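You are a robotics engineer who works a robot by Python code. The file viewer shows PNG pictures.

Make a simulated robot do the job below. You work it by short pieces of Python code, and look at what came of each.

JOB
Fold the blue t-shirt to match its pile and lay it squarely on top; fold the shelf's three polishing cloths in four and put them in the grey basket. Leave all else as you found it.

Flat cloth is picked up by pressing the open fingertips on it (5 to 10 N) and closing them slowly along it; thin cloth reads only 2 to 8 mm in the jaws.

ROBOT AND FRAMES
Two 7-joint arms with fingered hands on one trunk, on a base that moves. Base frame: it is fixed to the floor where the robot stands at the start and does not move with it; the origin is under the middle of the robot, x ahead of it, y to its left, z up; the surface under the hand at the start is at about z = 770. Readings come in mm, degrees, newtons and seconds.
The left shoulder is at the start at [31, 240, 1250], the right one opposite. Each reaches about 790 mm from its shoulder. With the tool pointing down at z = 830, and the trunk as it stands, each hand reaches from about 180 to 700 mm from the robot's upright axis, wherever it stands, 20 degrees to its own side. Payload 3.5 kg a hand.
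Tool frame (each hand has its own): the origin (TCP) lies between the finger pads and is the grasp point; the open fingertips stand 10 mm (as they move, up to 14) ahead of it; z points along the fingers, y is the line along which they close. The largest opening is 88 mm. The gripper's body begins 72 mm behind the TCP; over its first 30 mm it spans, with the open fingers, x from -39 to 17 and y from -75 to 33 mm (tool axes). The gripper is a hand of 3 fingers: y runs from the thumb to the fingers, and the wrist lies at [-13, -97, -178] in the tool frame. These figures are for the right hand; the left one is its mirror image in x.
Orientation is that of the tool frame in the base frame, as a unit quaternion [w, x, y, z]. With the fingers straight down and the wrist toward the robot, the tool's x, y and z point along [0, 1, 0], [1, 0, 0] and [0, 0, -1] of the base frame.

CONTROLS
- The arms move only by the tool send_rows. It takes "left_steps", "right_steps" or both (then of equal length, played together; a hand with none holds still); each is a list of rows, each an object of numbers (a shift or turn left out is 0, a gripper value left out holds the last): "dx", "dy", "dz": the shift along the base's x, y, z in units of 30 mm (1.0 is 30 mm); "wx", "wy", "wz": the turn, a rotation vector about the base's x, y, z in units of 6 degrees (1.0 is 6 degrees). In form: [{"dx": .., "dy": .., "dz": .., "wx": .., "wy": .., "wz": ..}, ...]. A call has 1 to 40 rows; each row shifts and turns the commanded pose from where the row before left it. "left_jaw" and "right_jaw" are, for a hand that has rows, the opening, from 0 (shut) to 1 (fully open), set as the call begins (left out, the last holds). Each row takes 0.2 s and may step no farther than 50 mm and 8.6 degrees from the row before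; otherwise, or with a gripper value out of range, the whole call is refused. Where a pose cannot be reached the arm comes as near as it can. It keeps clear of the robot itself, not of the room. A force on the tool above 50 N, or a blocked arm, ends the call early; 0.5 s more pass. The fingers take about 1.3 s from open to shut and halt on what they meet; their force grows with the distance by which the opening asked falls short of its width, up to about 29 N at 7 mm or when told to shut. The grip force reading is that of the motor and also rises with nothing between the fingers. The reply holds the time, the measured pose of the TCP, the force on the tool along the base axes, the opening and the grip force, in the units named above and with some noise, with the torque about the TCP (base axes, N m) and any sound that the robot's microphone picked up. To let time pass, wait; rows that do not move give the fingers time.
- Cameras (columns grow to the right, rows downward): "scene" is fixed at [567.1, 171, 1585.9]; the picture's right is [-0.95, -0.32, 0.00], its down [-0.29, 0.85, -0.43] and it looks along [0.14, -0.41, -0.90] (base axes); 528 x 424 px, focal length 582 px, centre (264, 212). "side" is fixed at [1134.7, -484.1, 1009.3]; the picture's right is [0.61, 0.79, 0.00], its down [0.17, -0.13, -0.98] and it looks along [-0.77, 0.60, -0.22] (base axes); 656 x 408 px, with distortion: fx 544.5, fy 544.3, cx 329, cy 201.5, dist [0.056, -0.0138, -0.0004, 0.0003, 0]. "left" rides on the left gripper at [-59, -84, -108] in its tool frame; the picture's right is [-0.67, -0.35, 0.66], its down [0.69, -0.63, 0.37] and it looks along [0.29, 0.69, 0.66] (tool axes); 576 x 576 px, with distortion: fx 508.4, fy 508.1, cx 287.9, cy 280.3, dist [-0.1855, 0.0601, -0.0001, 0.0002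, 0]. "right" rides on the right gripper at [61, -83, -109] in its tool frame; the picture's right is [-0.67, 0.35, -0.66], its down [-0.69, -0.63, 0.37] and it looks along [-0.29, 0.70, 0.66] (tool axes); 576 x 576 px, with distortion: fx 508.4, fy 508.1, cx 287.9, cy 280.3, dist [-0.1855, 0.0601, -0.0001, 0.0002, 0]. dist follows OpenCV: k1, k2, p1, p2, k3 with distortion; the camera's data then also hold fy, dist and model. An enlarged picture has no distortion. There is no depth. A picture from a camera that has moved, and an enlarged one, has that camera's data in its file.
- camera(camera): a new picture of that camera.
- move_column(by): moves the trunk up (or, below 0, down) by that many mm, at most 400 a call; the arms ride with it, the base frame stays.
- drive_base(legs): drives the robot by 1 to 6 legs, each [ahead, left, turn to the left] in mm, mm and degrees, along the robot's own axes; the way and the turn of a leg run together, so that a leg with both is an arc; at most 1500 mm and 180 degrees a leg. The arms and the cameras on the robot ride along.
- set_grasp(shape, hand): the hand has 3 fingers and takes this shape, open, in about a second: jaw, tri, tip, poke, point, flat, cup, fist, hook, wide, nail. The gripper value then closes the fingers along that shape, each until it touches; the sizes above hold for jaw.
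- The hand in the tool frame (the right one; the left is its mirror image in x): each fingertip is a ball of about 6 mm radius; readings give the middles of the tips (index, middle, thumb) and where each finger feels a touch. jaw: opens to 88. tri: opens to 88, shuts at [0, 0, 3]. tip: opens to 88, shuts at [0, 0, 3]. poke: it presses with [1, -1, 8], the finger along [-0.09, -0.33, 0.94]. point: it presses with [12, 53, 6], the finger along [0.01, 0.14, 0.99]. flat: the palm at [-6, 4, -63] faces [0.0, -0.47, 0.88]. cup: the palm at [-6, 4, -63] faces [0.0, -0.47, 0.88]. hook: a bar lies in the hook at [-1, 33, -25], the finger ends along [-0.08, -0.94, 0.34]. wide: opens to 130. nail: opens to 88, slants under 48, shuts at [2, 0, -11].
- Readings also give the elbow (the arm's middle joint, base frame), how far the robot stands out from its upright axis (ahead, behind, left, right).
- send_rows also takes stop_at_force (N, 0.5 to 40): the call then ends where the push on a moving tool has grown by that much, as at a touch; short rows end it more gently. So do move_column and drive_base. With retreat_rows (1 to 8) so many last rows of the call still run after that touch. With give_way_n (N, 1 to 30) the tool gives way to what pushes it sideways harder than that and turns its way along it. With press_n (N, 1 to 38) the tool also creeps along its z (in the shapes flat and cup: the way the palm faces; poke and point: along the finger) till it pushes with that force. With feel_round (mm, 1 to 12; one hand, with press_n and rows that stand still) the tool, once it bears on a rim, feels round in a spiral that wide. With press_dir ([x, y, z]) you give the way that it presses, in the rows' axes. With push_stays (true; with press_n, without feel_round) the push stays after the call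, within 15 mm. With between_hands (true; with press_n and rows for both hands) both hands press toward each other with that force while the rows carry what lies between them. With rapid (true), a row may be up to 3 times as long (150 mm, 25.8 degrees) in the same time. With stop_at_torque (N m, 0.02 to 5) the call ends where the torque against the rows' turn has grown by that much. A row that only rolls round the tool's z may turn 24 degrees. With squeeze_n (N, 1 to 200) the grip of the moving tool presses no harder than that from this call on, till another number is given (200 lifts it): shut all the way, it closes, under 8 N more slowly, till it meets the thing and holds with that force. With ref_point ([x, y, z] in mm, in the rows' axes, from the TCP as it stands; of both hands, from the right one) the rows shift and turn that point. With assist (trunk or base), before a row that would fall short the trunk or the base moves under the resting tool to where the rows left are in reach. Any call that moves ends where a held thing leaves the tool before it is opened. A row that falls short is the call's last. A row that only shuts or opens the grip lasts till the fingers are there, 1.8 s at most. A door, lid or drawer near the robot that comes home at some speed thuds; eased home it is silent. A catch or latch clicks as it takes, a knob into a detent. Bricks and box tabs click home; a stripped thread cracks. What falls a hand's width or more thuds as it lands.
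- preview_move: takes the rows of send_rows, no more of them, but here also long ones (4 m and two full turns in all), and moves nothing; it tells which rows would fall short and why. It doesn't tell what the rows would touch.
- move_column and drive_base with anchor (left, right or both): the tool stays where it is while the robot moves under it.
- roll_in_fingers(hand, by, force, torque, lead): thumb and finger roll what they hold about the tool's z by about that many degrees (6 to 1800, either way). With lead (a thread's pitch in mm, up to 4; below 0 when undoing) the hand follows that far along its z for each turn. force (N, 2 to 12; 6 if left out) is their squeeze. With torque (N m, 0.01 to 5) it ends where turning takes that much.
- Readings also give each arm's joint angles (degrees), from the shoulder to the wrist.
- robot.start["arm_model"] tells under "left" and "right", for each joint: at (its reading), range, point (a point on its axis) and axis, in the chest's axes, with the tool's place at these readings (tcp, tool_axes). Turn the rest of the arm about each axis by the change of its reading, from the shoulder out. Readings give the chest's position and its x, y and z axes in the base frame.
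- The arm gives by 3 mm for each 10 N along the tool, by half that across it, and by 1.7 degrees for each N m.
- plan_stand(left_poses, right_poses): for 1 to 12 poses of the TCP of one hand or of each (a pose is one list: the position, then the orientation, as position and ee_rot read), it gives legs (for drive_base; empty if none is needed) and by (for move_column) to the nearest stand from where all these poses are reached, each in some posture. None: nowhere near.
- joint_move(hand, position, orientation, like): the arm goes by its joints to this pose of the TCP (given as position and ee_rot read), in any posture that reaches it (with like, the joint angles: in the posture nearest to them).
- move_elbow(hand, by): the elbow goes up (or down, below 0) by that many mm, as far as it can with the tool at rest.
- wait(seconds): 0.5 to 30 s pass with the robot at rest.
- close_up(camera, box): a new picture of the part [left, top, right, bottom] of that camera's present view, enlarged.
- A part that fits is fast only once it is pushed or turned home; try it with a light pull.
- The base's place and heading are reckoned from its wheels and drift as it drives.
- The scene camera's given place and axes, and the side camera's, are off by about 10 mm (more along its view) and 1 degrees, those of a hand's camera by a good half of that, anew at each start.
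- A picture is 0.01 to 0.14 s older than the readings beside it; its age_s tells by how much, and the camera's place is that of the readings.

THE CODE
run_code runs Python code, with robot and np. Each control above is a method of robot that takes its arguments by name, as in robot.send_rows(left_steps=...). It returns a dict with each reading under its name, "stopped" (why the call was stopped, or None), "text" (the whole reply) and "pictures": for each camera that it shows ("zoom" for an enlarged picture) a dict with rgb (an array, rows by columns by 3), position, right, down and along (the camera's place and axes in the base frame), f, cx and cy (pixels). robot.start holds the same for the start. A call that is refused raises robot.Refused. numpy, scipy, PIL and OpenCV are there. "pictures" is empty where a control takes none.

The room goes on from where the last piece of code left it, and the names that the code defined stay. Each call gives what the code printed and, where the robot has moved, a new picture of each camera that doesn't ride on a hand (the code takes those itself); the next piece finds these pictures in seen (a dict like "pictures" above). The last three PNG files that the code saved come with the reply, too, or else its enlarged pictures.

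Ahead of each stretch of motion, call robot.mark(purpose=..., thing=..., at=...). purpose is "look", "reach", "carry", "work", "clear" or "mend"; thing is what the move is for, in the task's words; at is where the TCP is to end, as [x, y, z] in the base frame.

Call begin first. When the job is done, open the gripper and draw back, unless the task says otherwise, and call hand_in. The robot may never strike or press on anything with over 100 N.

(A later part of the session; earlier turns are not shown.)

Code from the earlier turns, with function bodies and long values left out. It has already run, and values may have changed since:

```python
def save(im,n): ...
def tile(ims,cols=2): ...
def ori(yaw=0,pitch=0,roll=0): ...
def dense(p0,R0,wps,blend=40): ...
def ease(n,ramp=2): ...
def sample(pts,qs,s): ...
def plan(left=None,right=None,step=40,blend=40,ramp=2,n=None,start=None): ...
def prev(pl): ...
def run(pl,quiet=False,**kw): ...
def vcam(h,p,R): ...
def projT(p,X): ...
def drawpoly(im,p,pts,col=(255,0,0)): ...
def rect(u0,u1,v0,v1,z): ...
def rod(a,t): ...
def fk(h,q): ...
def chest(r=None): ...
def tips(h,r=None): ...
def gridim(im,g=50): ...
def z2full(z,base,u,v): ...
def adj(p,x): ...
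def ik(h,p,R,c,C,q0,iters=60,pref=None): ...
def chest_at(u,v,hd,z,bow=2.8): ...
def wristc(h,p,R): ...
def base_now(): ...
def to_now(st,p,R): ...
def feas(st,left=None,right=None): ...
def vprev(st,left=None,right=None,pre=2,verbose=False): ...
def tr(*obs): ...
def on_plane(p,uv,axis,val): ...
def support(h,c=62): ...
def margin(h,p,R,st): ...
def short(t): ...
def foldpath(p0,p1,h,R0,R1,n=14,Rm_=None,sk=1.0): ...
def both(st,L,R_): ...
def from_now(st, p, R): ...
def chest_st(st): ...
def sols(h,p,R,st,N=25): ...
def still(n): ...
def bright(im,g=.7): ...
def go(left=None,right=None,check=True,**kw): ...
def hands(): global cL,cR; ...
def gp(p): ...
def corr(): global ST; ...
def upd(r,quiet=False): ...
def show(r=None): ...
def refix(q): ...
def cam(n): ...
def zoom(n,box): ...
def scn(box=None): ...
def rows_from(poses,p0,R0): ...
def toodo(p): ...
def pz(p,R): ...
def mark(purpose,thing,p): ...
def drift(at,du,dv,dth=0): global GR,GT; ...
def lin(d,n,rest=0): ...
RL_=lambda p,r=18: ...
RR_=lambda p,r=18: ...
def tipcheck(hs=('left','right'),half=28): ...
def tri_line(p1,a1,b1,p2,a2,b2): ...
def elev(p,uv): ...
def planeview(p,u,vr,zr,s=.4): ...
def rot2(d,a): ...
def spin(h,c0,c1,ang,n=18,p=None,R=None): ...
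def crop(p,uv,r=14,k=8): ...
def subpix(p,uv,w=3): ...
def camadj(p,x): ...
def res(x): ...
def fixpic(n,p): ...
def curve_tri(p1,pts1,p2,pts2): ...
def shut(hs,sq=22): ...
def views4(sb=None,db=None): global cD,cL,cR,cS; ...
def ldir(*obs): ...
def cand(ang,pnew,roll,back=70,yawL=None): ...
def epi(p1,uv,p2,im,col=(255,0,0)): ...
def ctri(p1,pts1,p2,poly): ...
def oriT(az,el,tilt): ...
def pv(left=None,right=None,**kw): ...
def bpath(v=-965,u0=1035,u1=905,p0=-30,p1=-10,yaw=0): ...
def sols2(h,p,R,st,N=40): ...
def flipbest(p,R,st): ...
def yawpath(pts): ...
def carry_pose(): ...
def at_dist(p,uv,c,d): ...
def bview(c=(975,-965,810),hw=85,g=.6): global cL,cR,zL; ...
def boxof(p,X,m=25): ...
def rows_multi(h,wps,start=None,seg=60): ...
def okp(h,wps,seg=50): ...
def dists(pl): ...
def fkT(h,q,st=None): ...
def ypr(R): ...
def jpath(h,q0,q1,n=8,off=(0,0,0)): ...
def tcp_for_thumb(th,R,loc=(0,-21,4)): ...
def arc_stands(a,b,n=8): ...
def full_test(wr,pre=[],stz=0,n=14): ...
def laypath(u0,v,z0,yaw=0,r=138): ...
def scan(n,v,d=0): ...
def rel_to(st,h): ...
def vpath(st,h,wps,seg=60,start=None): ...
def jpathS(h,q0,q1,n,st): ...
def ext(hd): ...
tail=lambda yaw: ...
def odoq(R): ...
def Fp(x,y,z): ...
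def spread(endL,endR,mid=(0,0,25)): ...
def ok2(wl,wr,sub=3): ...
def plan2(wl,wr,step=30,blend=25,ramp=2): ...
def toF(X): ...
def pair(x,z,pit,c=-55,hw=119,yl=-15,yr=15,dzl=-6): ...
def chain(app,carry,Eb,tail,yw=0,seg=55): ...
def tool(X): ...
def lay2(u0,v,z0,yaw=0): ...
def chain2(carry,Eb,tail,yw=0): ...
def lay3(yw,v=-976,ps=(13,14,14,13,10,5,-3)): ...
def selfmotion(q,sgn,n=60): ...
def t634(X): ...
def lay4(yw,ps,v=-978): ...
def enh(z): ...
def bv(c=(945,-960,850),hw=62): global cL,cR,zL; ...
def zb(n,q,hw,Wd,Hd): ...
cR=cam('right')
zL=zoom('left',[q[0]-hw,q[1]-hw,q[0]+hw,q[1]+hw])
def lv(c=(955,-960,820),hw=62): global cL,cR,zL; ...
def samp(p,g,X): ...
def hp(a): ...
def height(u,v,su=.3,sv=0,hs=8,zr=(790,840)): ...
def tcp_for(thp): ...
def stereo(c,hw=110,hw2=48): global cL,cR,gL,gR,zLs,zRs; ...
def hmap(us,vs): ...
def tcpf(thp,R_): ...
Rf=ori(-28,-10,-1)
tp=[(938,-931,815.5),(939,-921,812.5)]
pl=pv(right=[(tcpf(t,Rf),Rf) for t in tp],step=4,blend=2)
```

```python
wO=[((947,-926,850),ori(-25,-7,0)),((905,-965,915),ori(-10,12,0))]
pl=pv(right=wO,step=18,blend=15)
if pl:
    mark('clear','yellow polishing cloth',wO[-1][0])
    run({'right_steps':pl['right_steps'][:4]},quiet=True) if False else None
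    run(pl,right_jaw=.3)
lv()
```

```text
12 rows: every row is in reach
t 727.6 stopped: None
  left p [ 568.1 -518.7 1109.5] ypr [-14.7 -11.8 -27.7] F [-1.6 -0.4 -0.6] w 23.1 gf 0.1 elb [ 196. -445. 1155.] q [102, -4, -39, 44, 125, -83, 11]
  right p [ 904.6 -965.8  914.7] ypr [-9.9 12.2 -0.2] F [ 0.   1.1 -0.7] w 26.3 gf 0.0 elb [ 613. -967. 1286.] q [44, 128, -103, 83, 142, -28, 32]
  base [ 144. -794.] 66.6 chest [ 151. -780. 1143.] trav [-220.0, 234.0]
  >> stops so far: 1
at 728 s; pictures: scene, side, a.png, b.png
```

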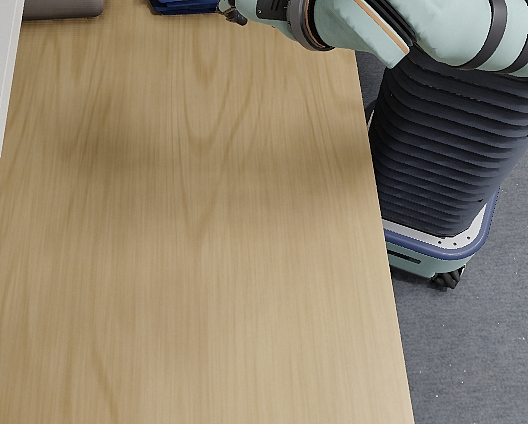

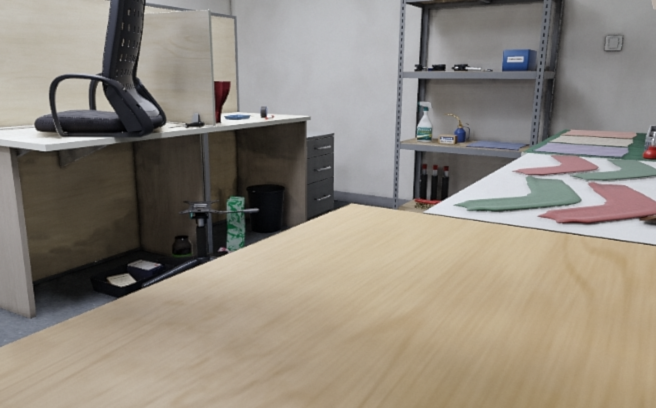

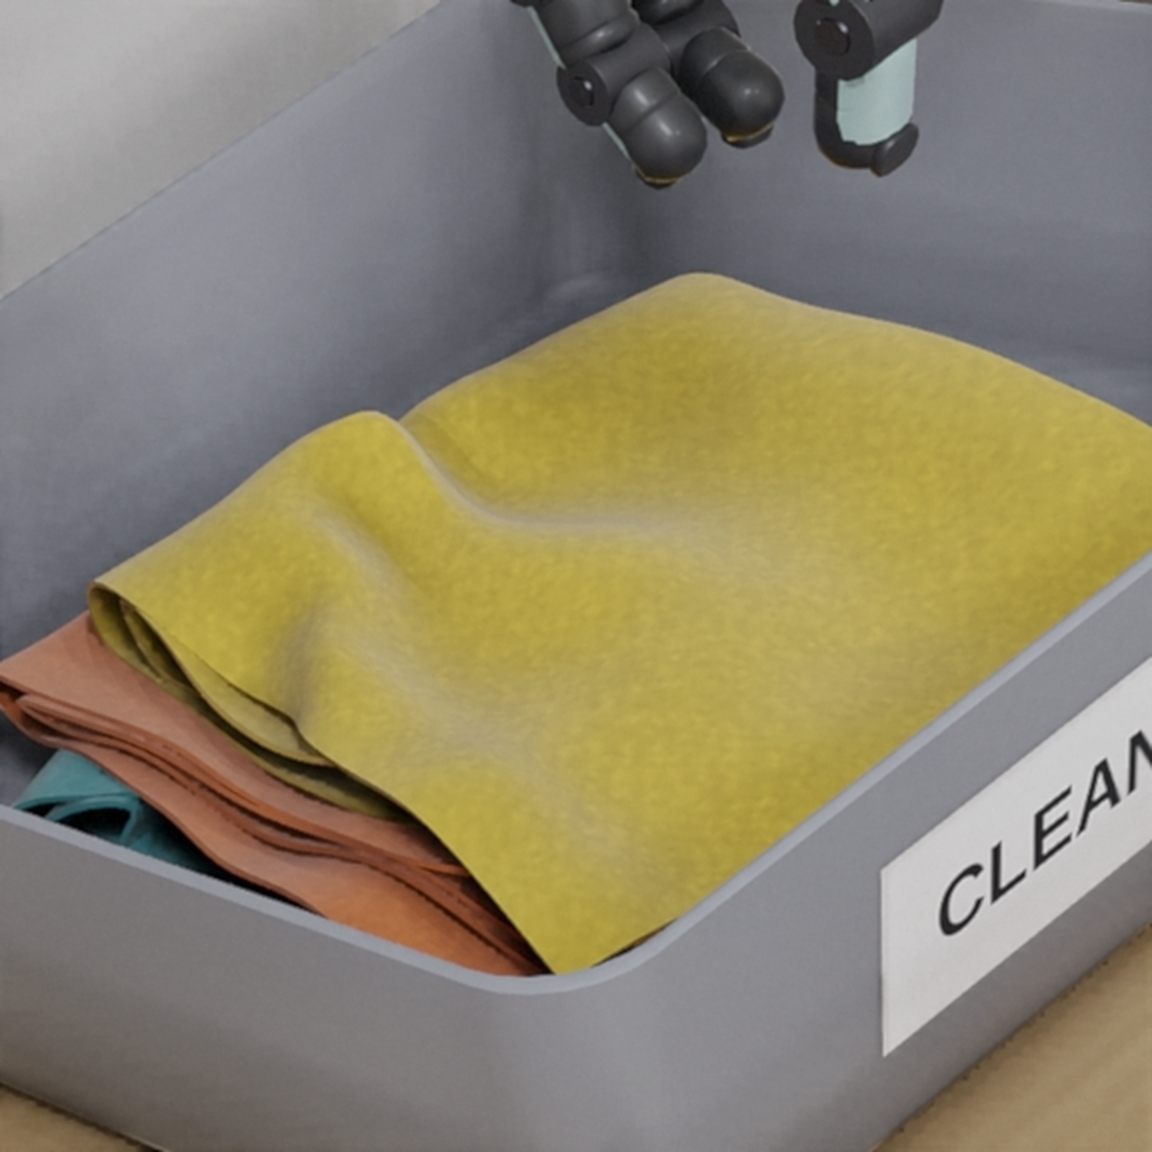

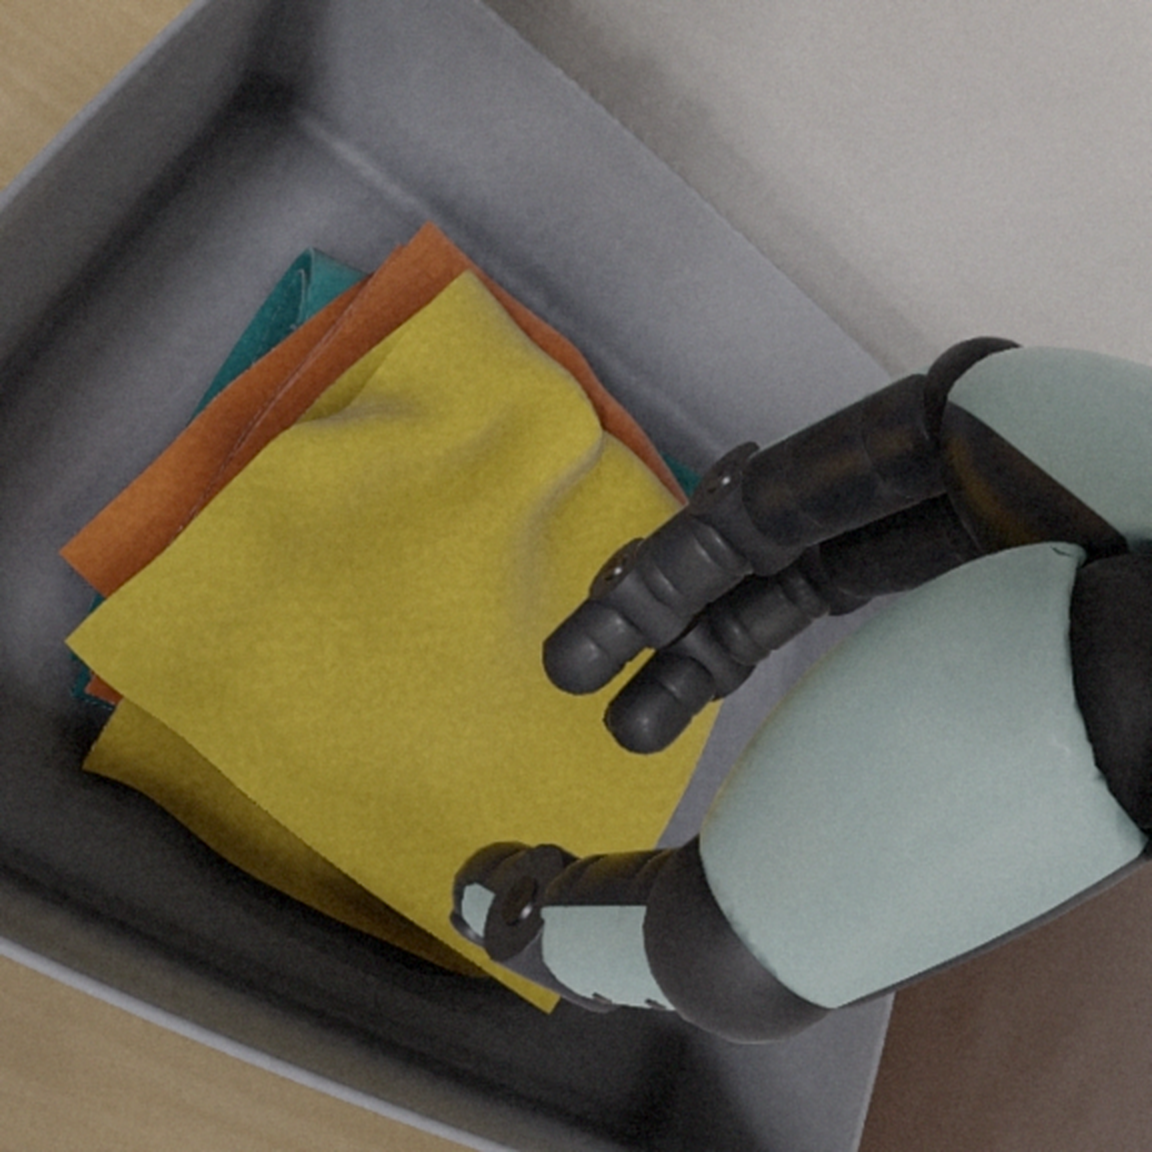

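```python
for n,(a,b) in {'B':((558,975),(65,641)),'ridgeL':((95,583),(468,270)),'bump':((370,411),(600,420))}.items(): print(n,tr((zL,a[0]/2,a[1]/2),(cR,b[0]/2,b[1]/2)))
print('A',on_plane(cR,(41,384),2,783).round(0),'hemR',on_plane(cR,(276,506),2,803).round(0))
for tgt,o_ in [((740,-985,1010),(-3,15,0)),((760,-985,1000),(-8,18,0)),((835,-985,975),(-3,21,0))]:
    print(tgt,end=' '); pl=pv(right=[(tgt,ori(*o_))],step=28)
    if pl: break
pl['left_steps']=still(len(pl['right_steps']))
mark('clear','grey basket',tgt)
run(pl,right_jaw=1.,left_jaw=1.)
cL=cam('left'); cR=cam('right')
q=projT(cL,(900,-975,820))[0]
zL=zoom('left',[336,40,576,280])
save(tile([bright(zL['rgb'],.85),bright(cR['rgb'],.85)]),'h.png')
zS=zoom('scene',[0,0,260,120]); save(zS['rgb'],'s.png')
```

```text
B (array([ 909.8, -904.7,  793.3]), array([0.2, 0.2]))
ridgeL (array([1043.1, -934.6,  817.1]), array([1.1, 1.1]))
bump (array([1019.6, -983.1,  831. ]), array([2., 2.]))
A [ 889. -923.  783.] hemR [  888. -1051.   803.]
(740, -985, 1010) 9 rows: right hand would fall short: row 6, 7, 8, 9 (row 6: joint 2, 5 at its end (1 is at the shoulder); short by 24.0 mm and 1.0 degrees; another posture of the arm reaches the last pose; with assist the robot looks for a place from which the rows are in reach)
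(760, -985, 1000) 9 rows: right hand would fall short: row 7, 8, 9 (row 7: joint 2, 5 at its end (1 is at the shoulder); short by 26.0 mm and 0.0 degrees; another posture of the arm reaches the last pose; with assist the robot looks for a place from which the rows are in reach)
(835, -985, 975) 6 rows: every row is in reach
t 729.7 stopped: None
  left p [ 567.9 -518.8 1109.5] ypr [-14.7 -11.8 -27.7] F [ 0.  -1.2  0.1] w 88.1 gf 0.2 elb [ 197. -445. 1155.] q [102, -4, -39, 44, 125, -83, 11]
  right p [ 835.6 -984.2  975.4] ypr [-3.3 20.6 -0.1] F [ 0.4 -1.  -1.8] w 85.5 gf 0.0 elb [  555. -1000.  1324.] q [50, 142, -103, 92, 149, -45, 23]
  base [ 144. -794.] 66.6 chest [ 151. -780. 1143.] trav [-220.0, 234.0]
  >> stops so far: 1
at 730 s; pictures: scene, side, h.png, s.png
```

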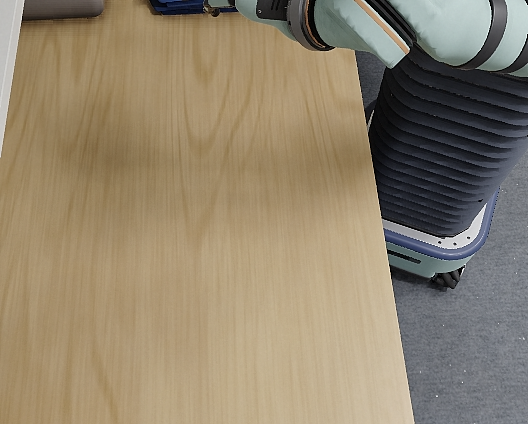

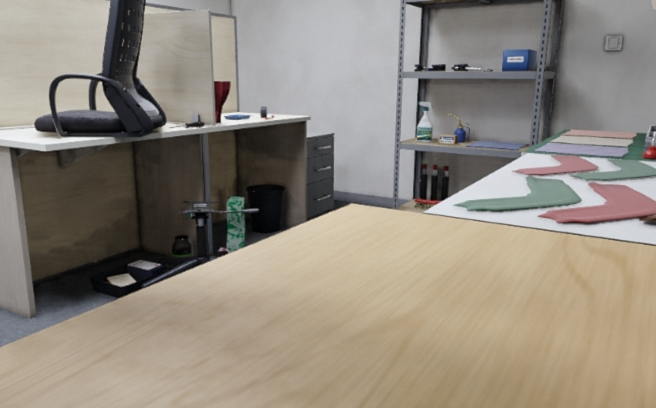

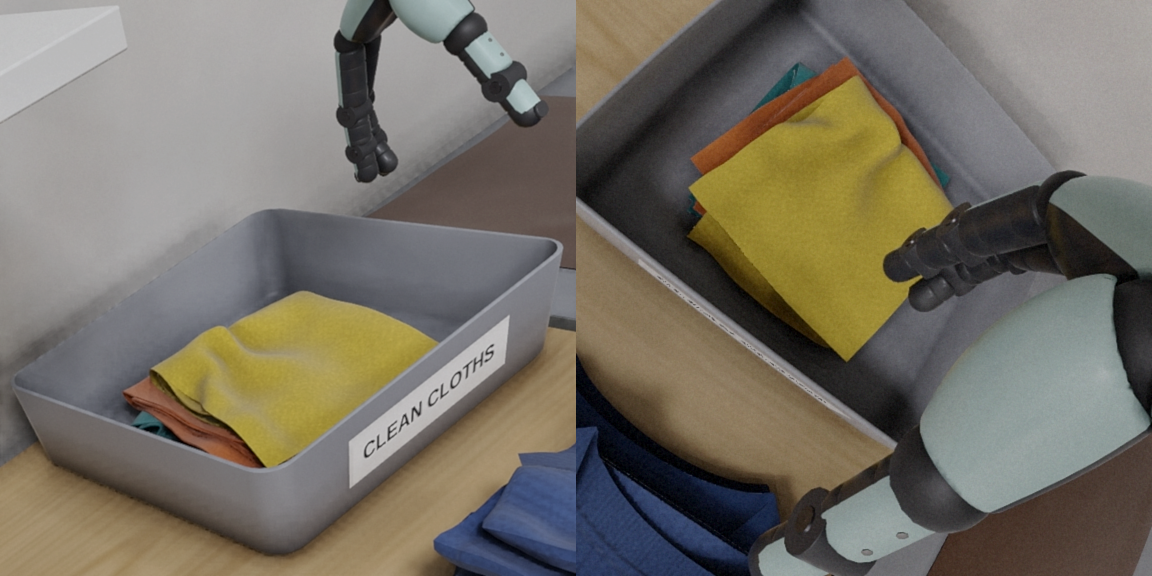

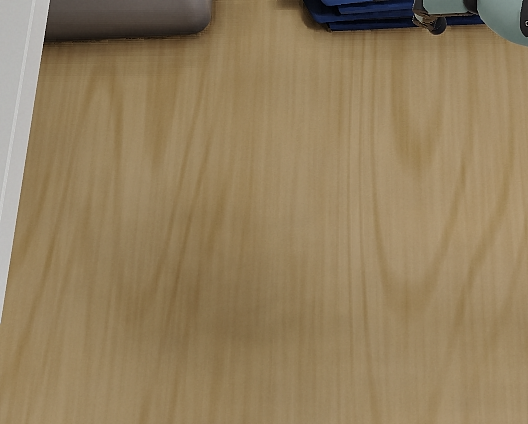

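Request:
hand_in()

```text
Handed in.
```

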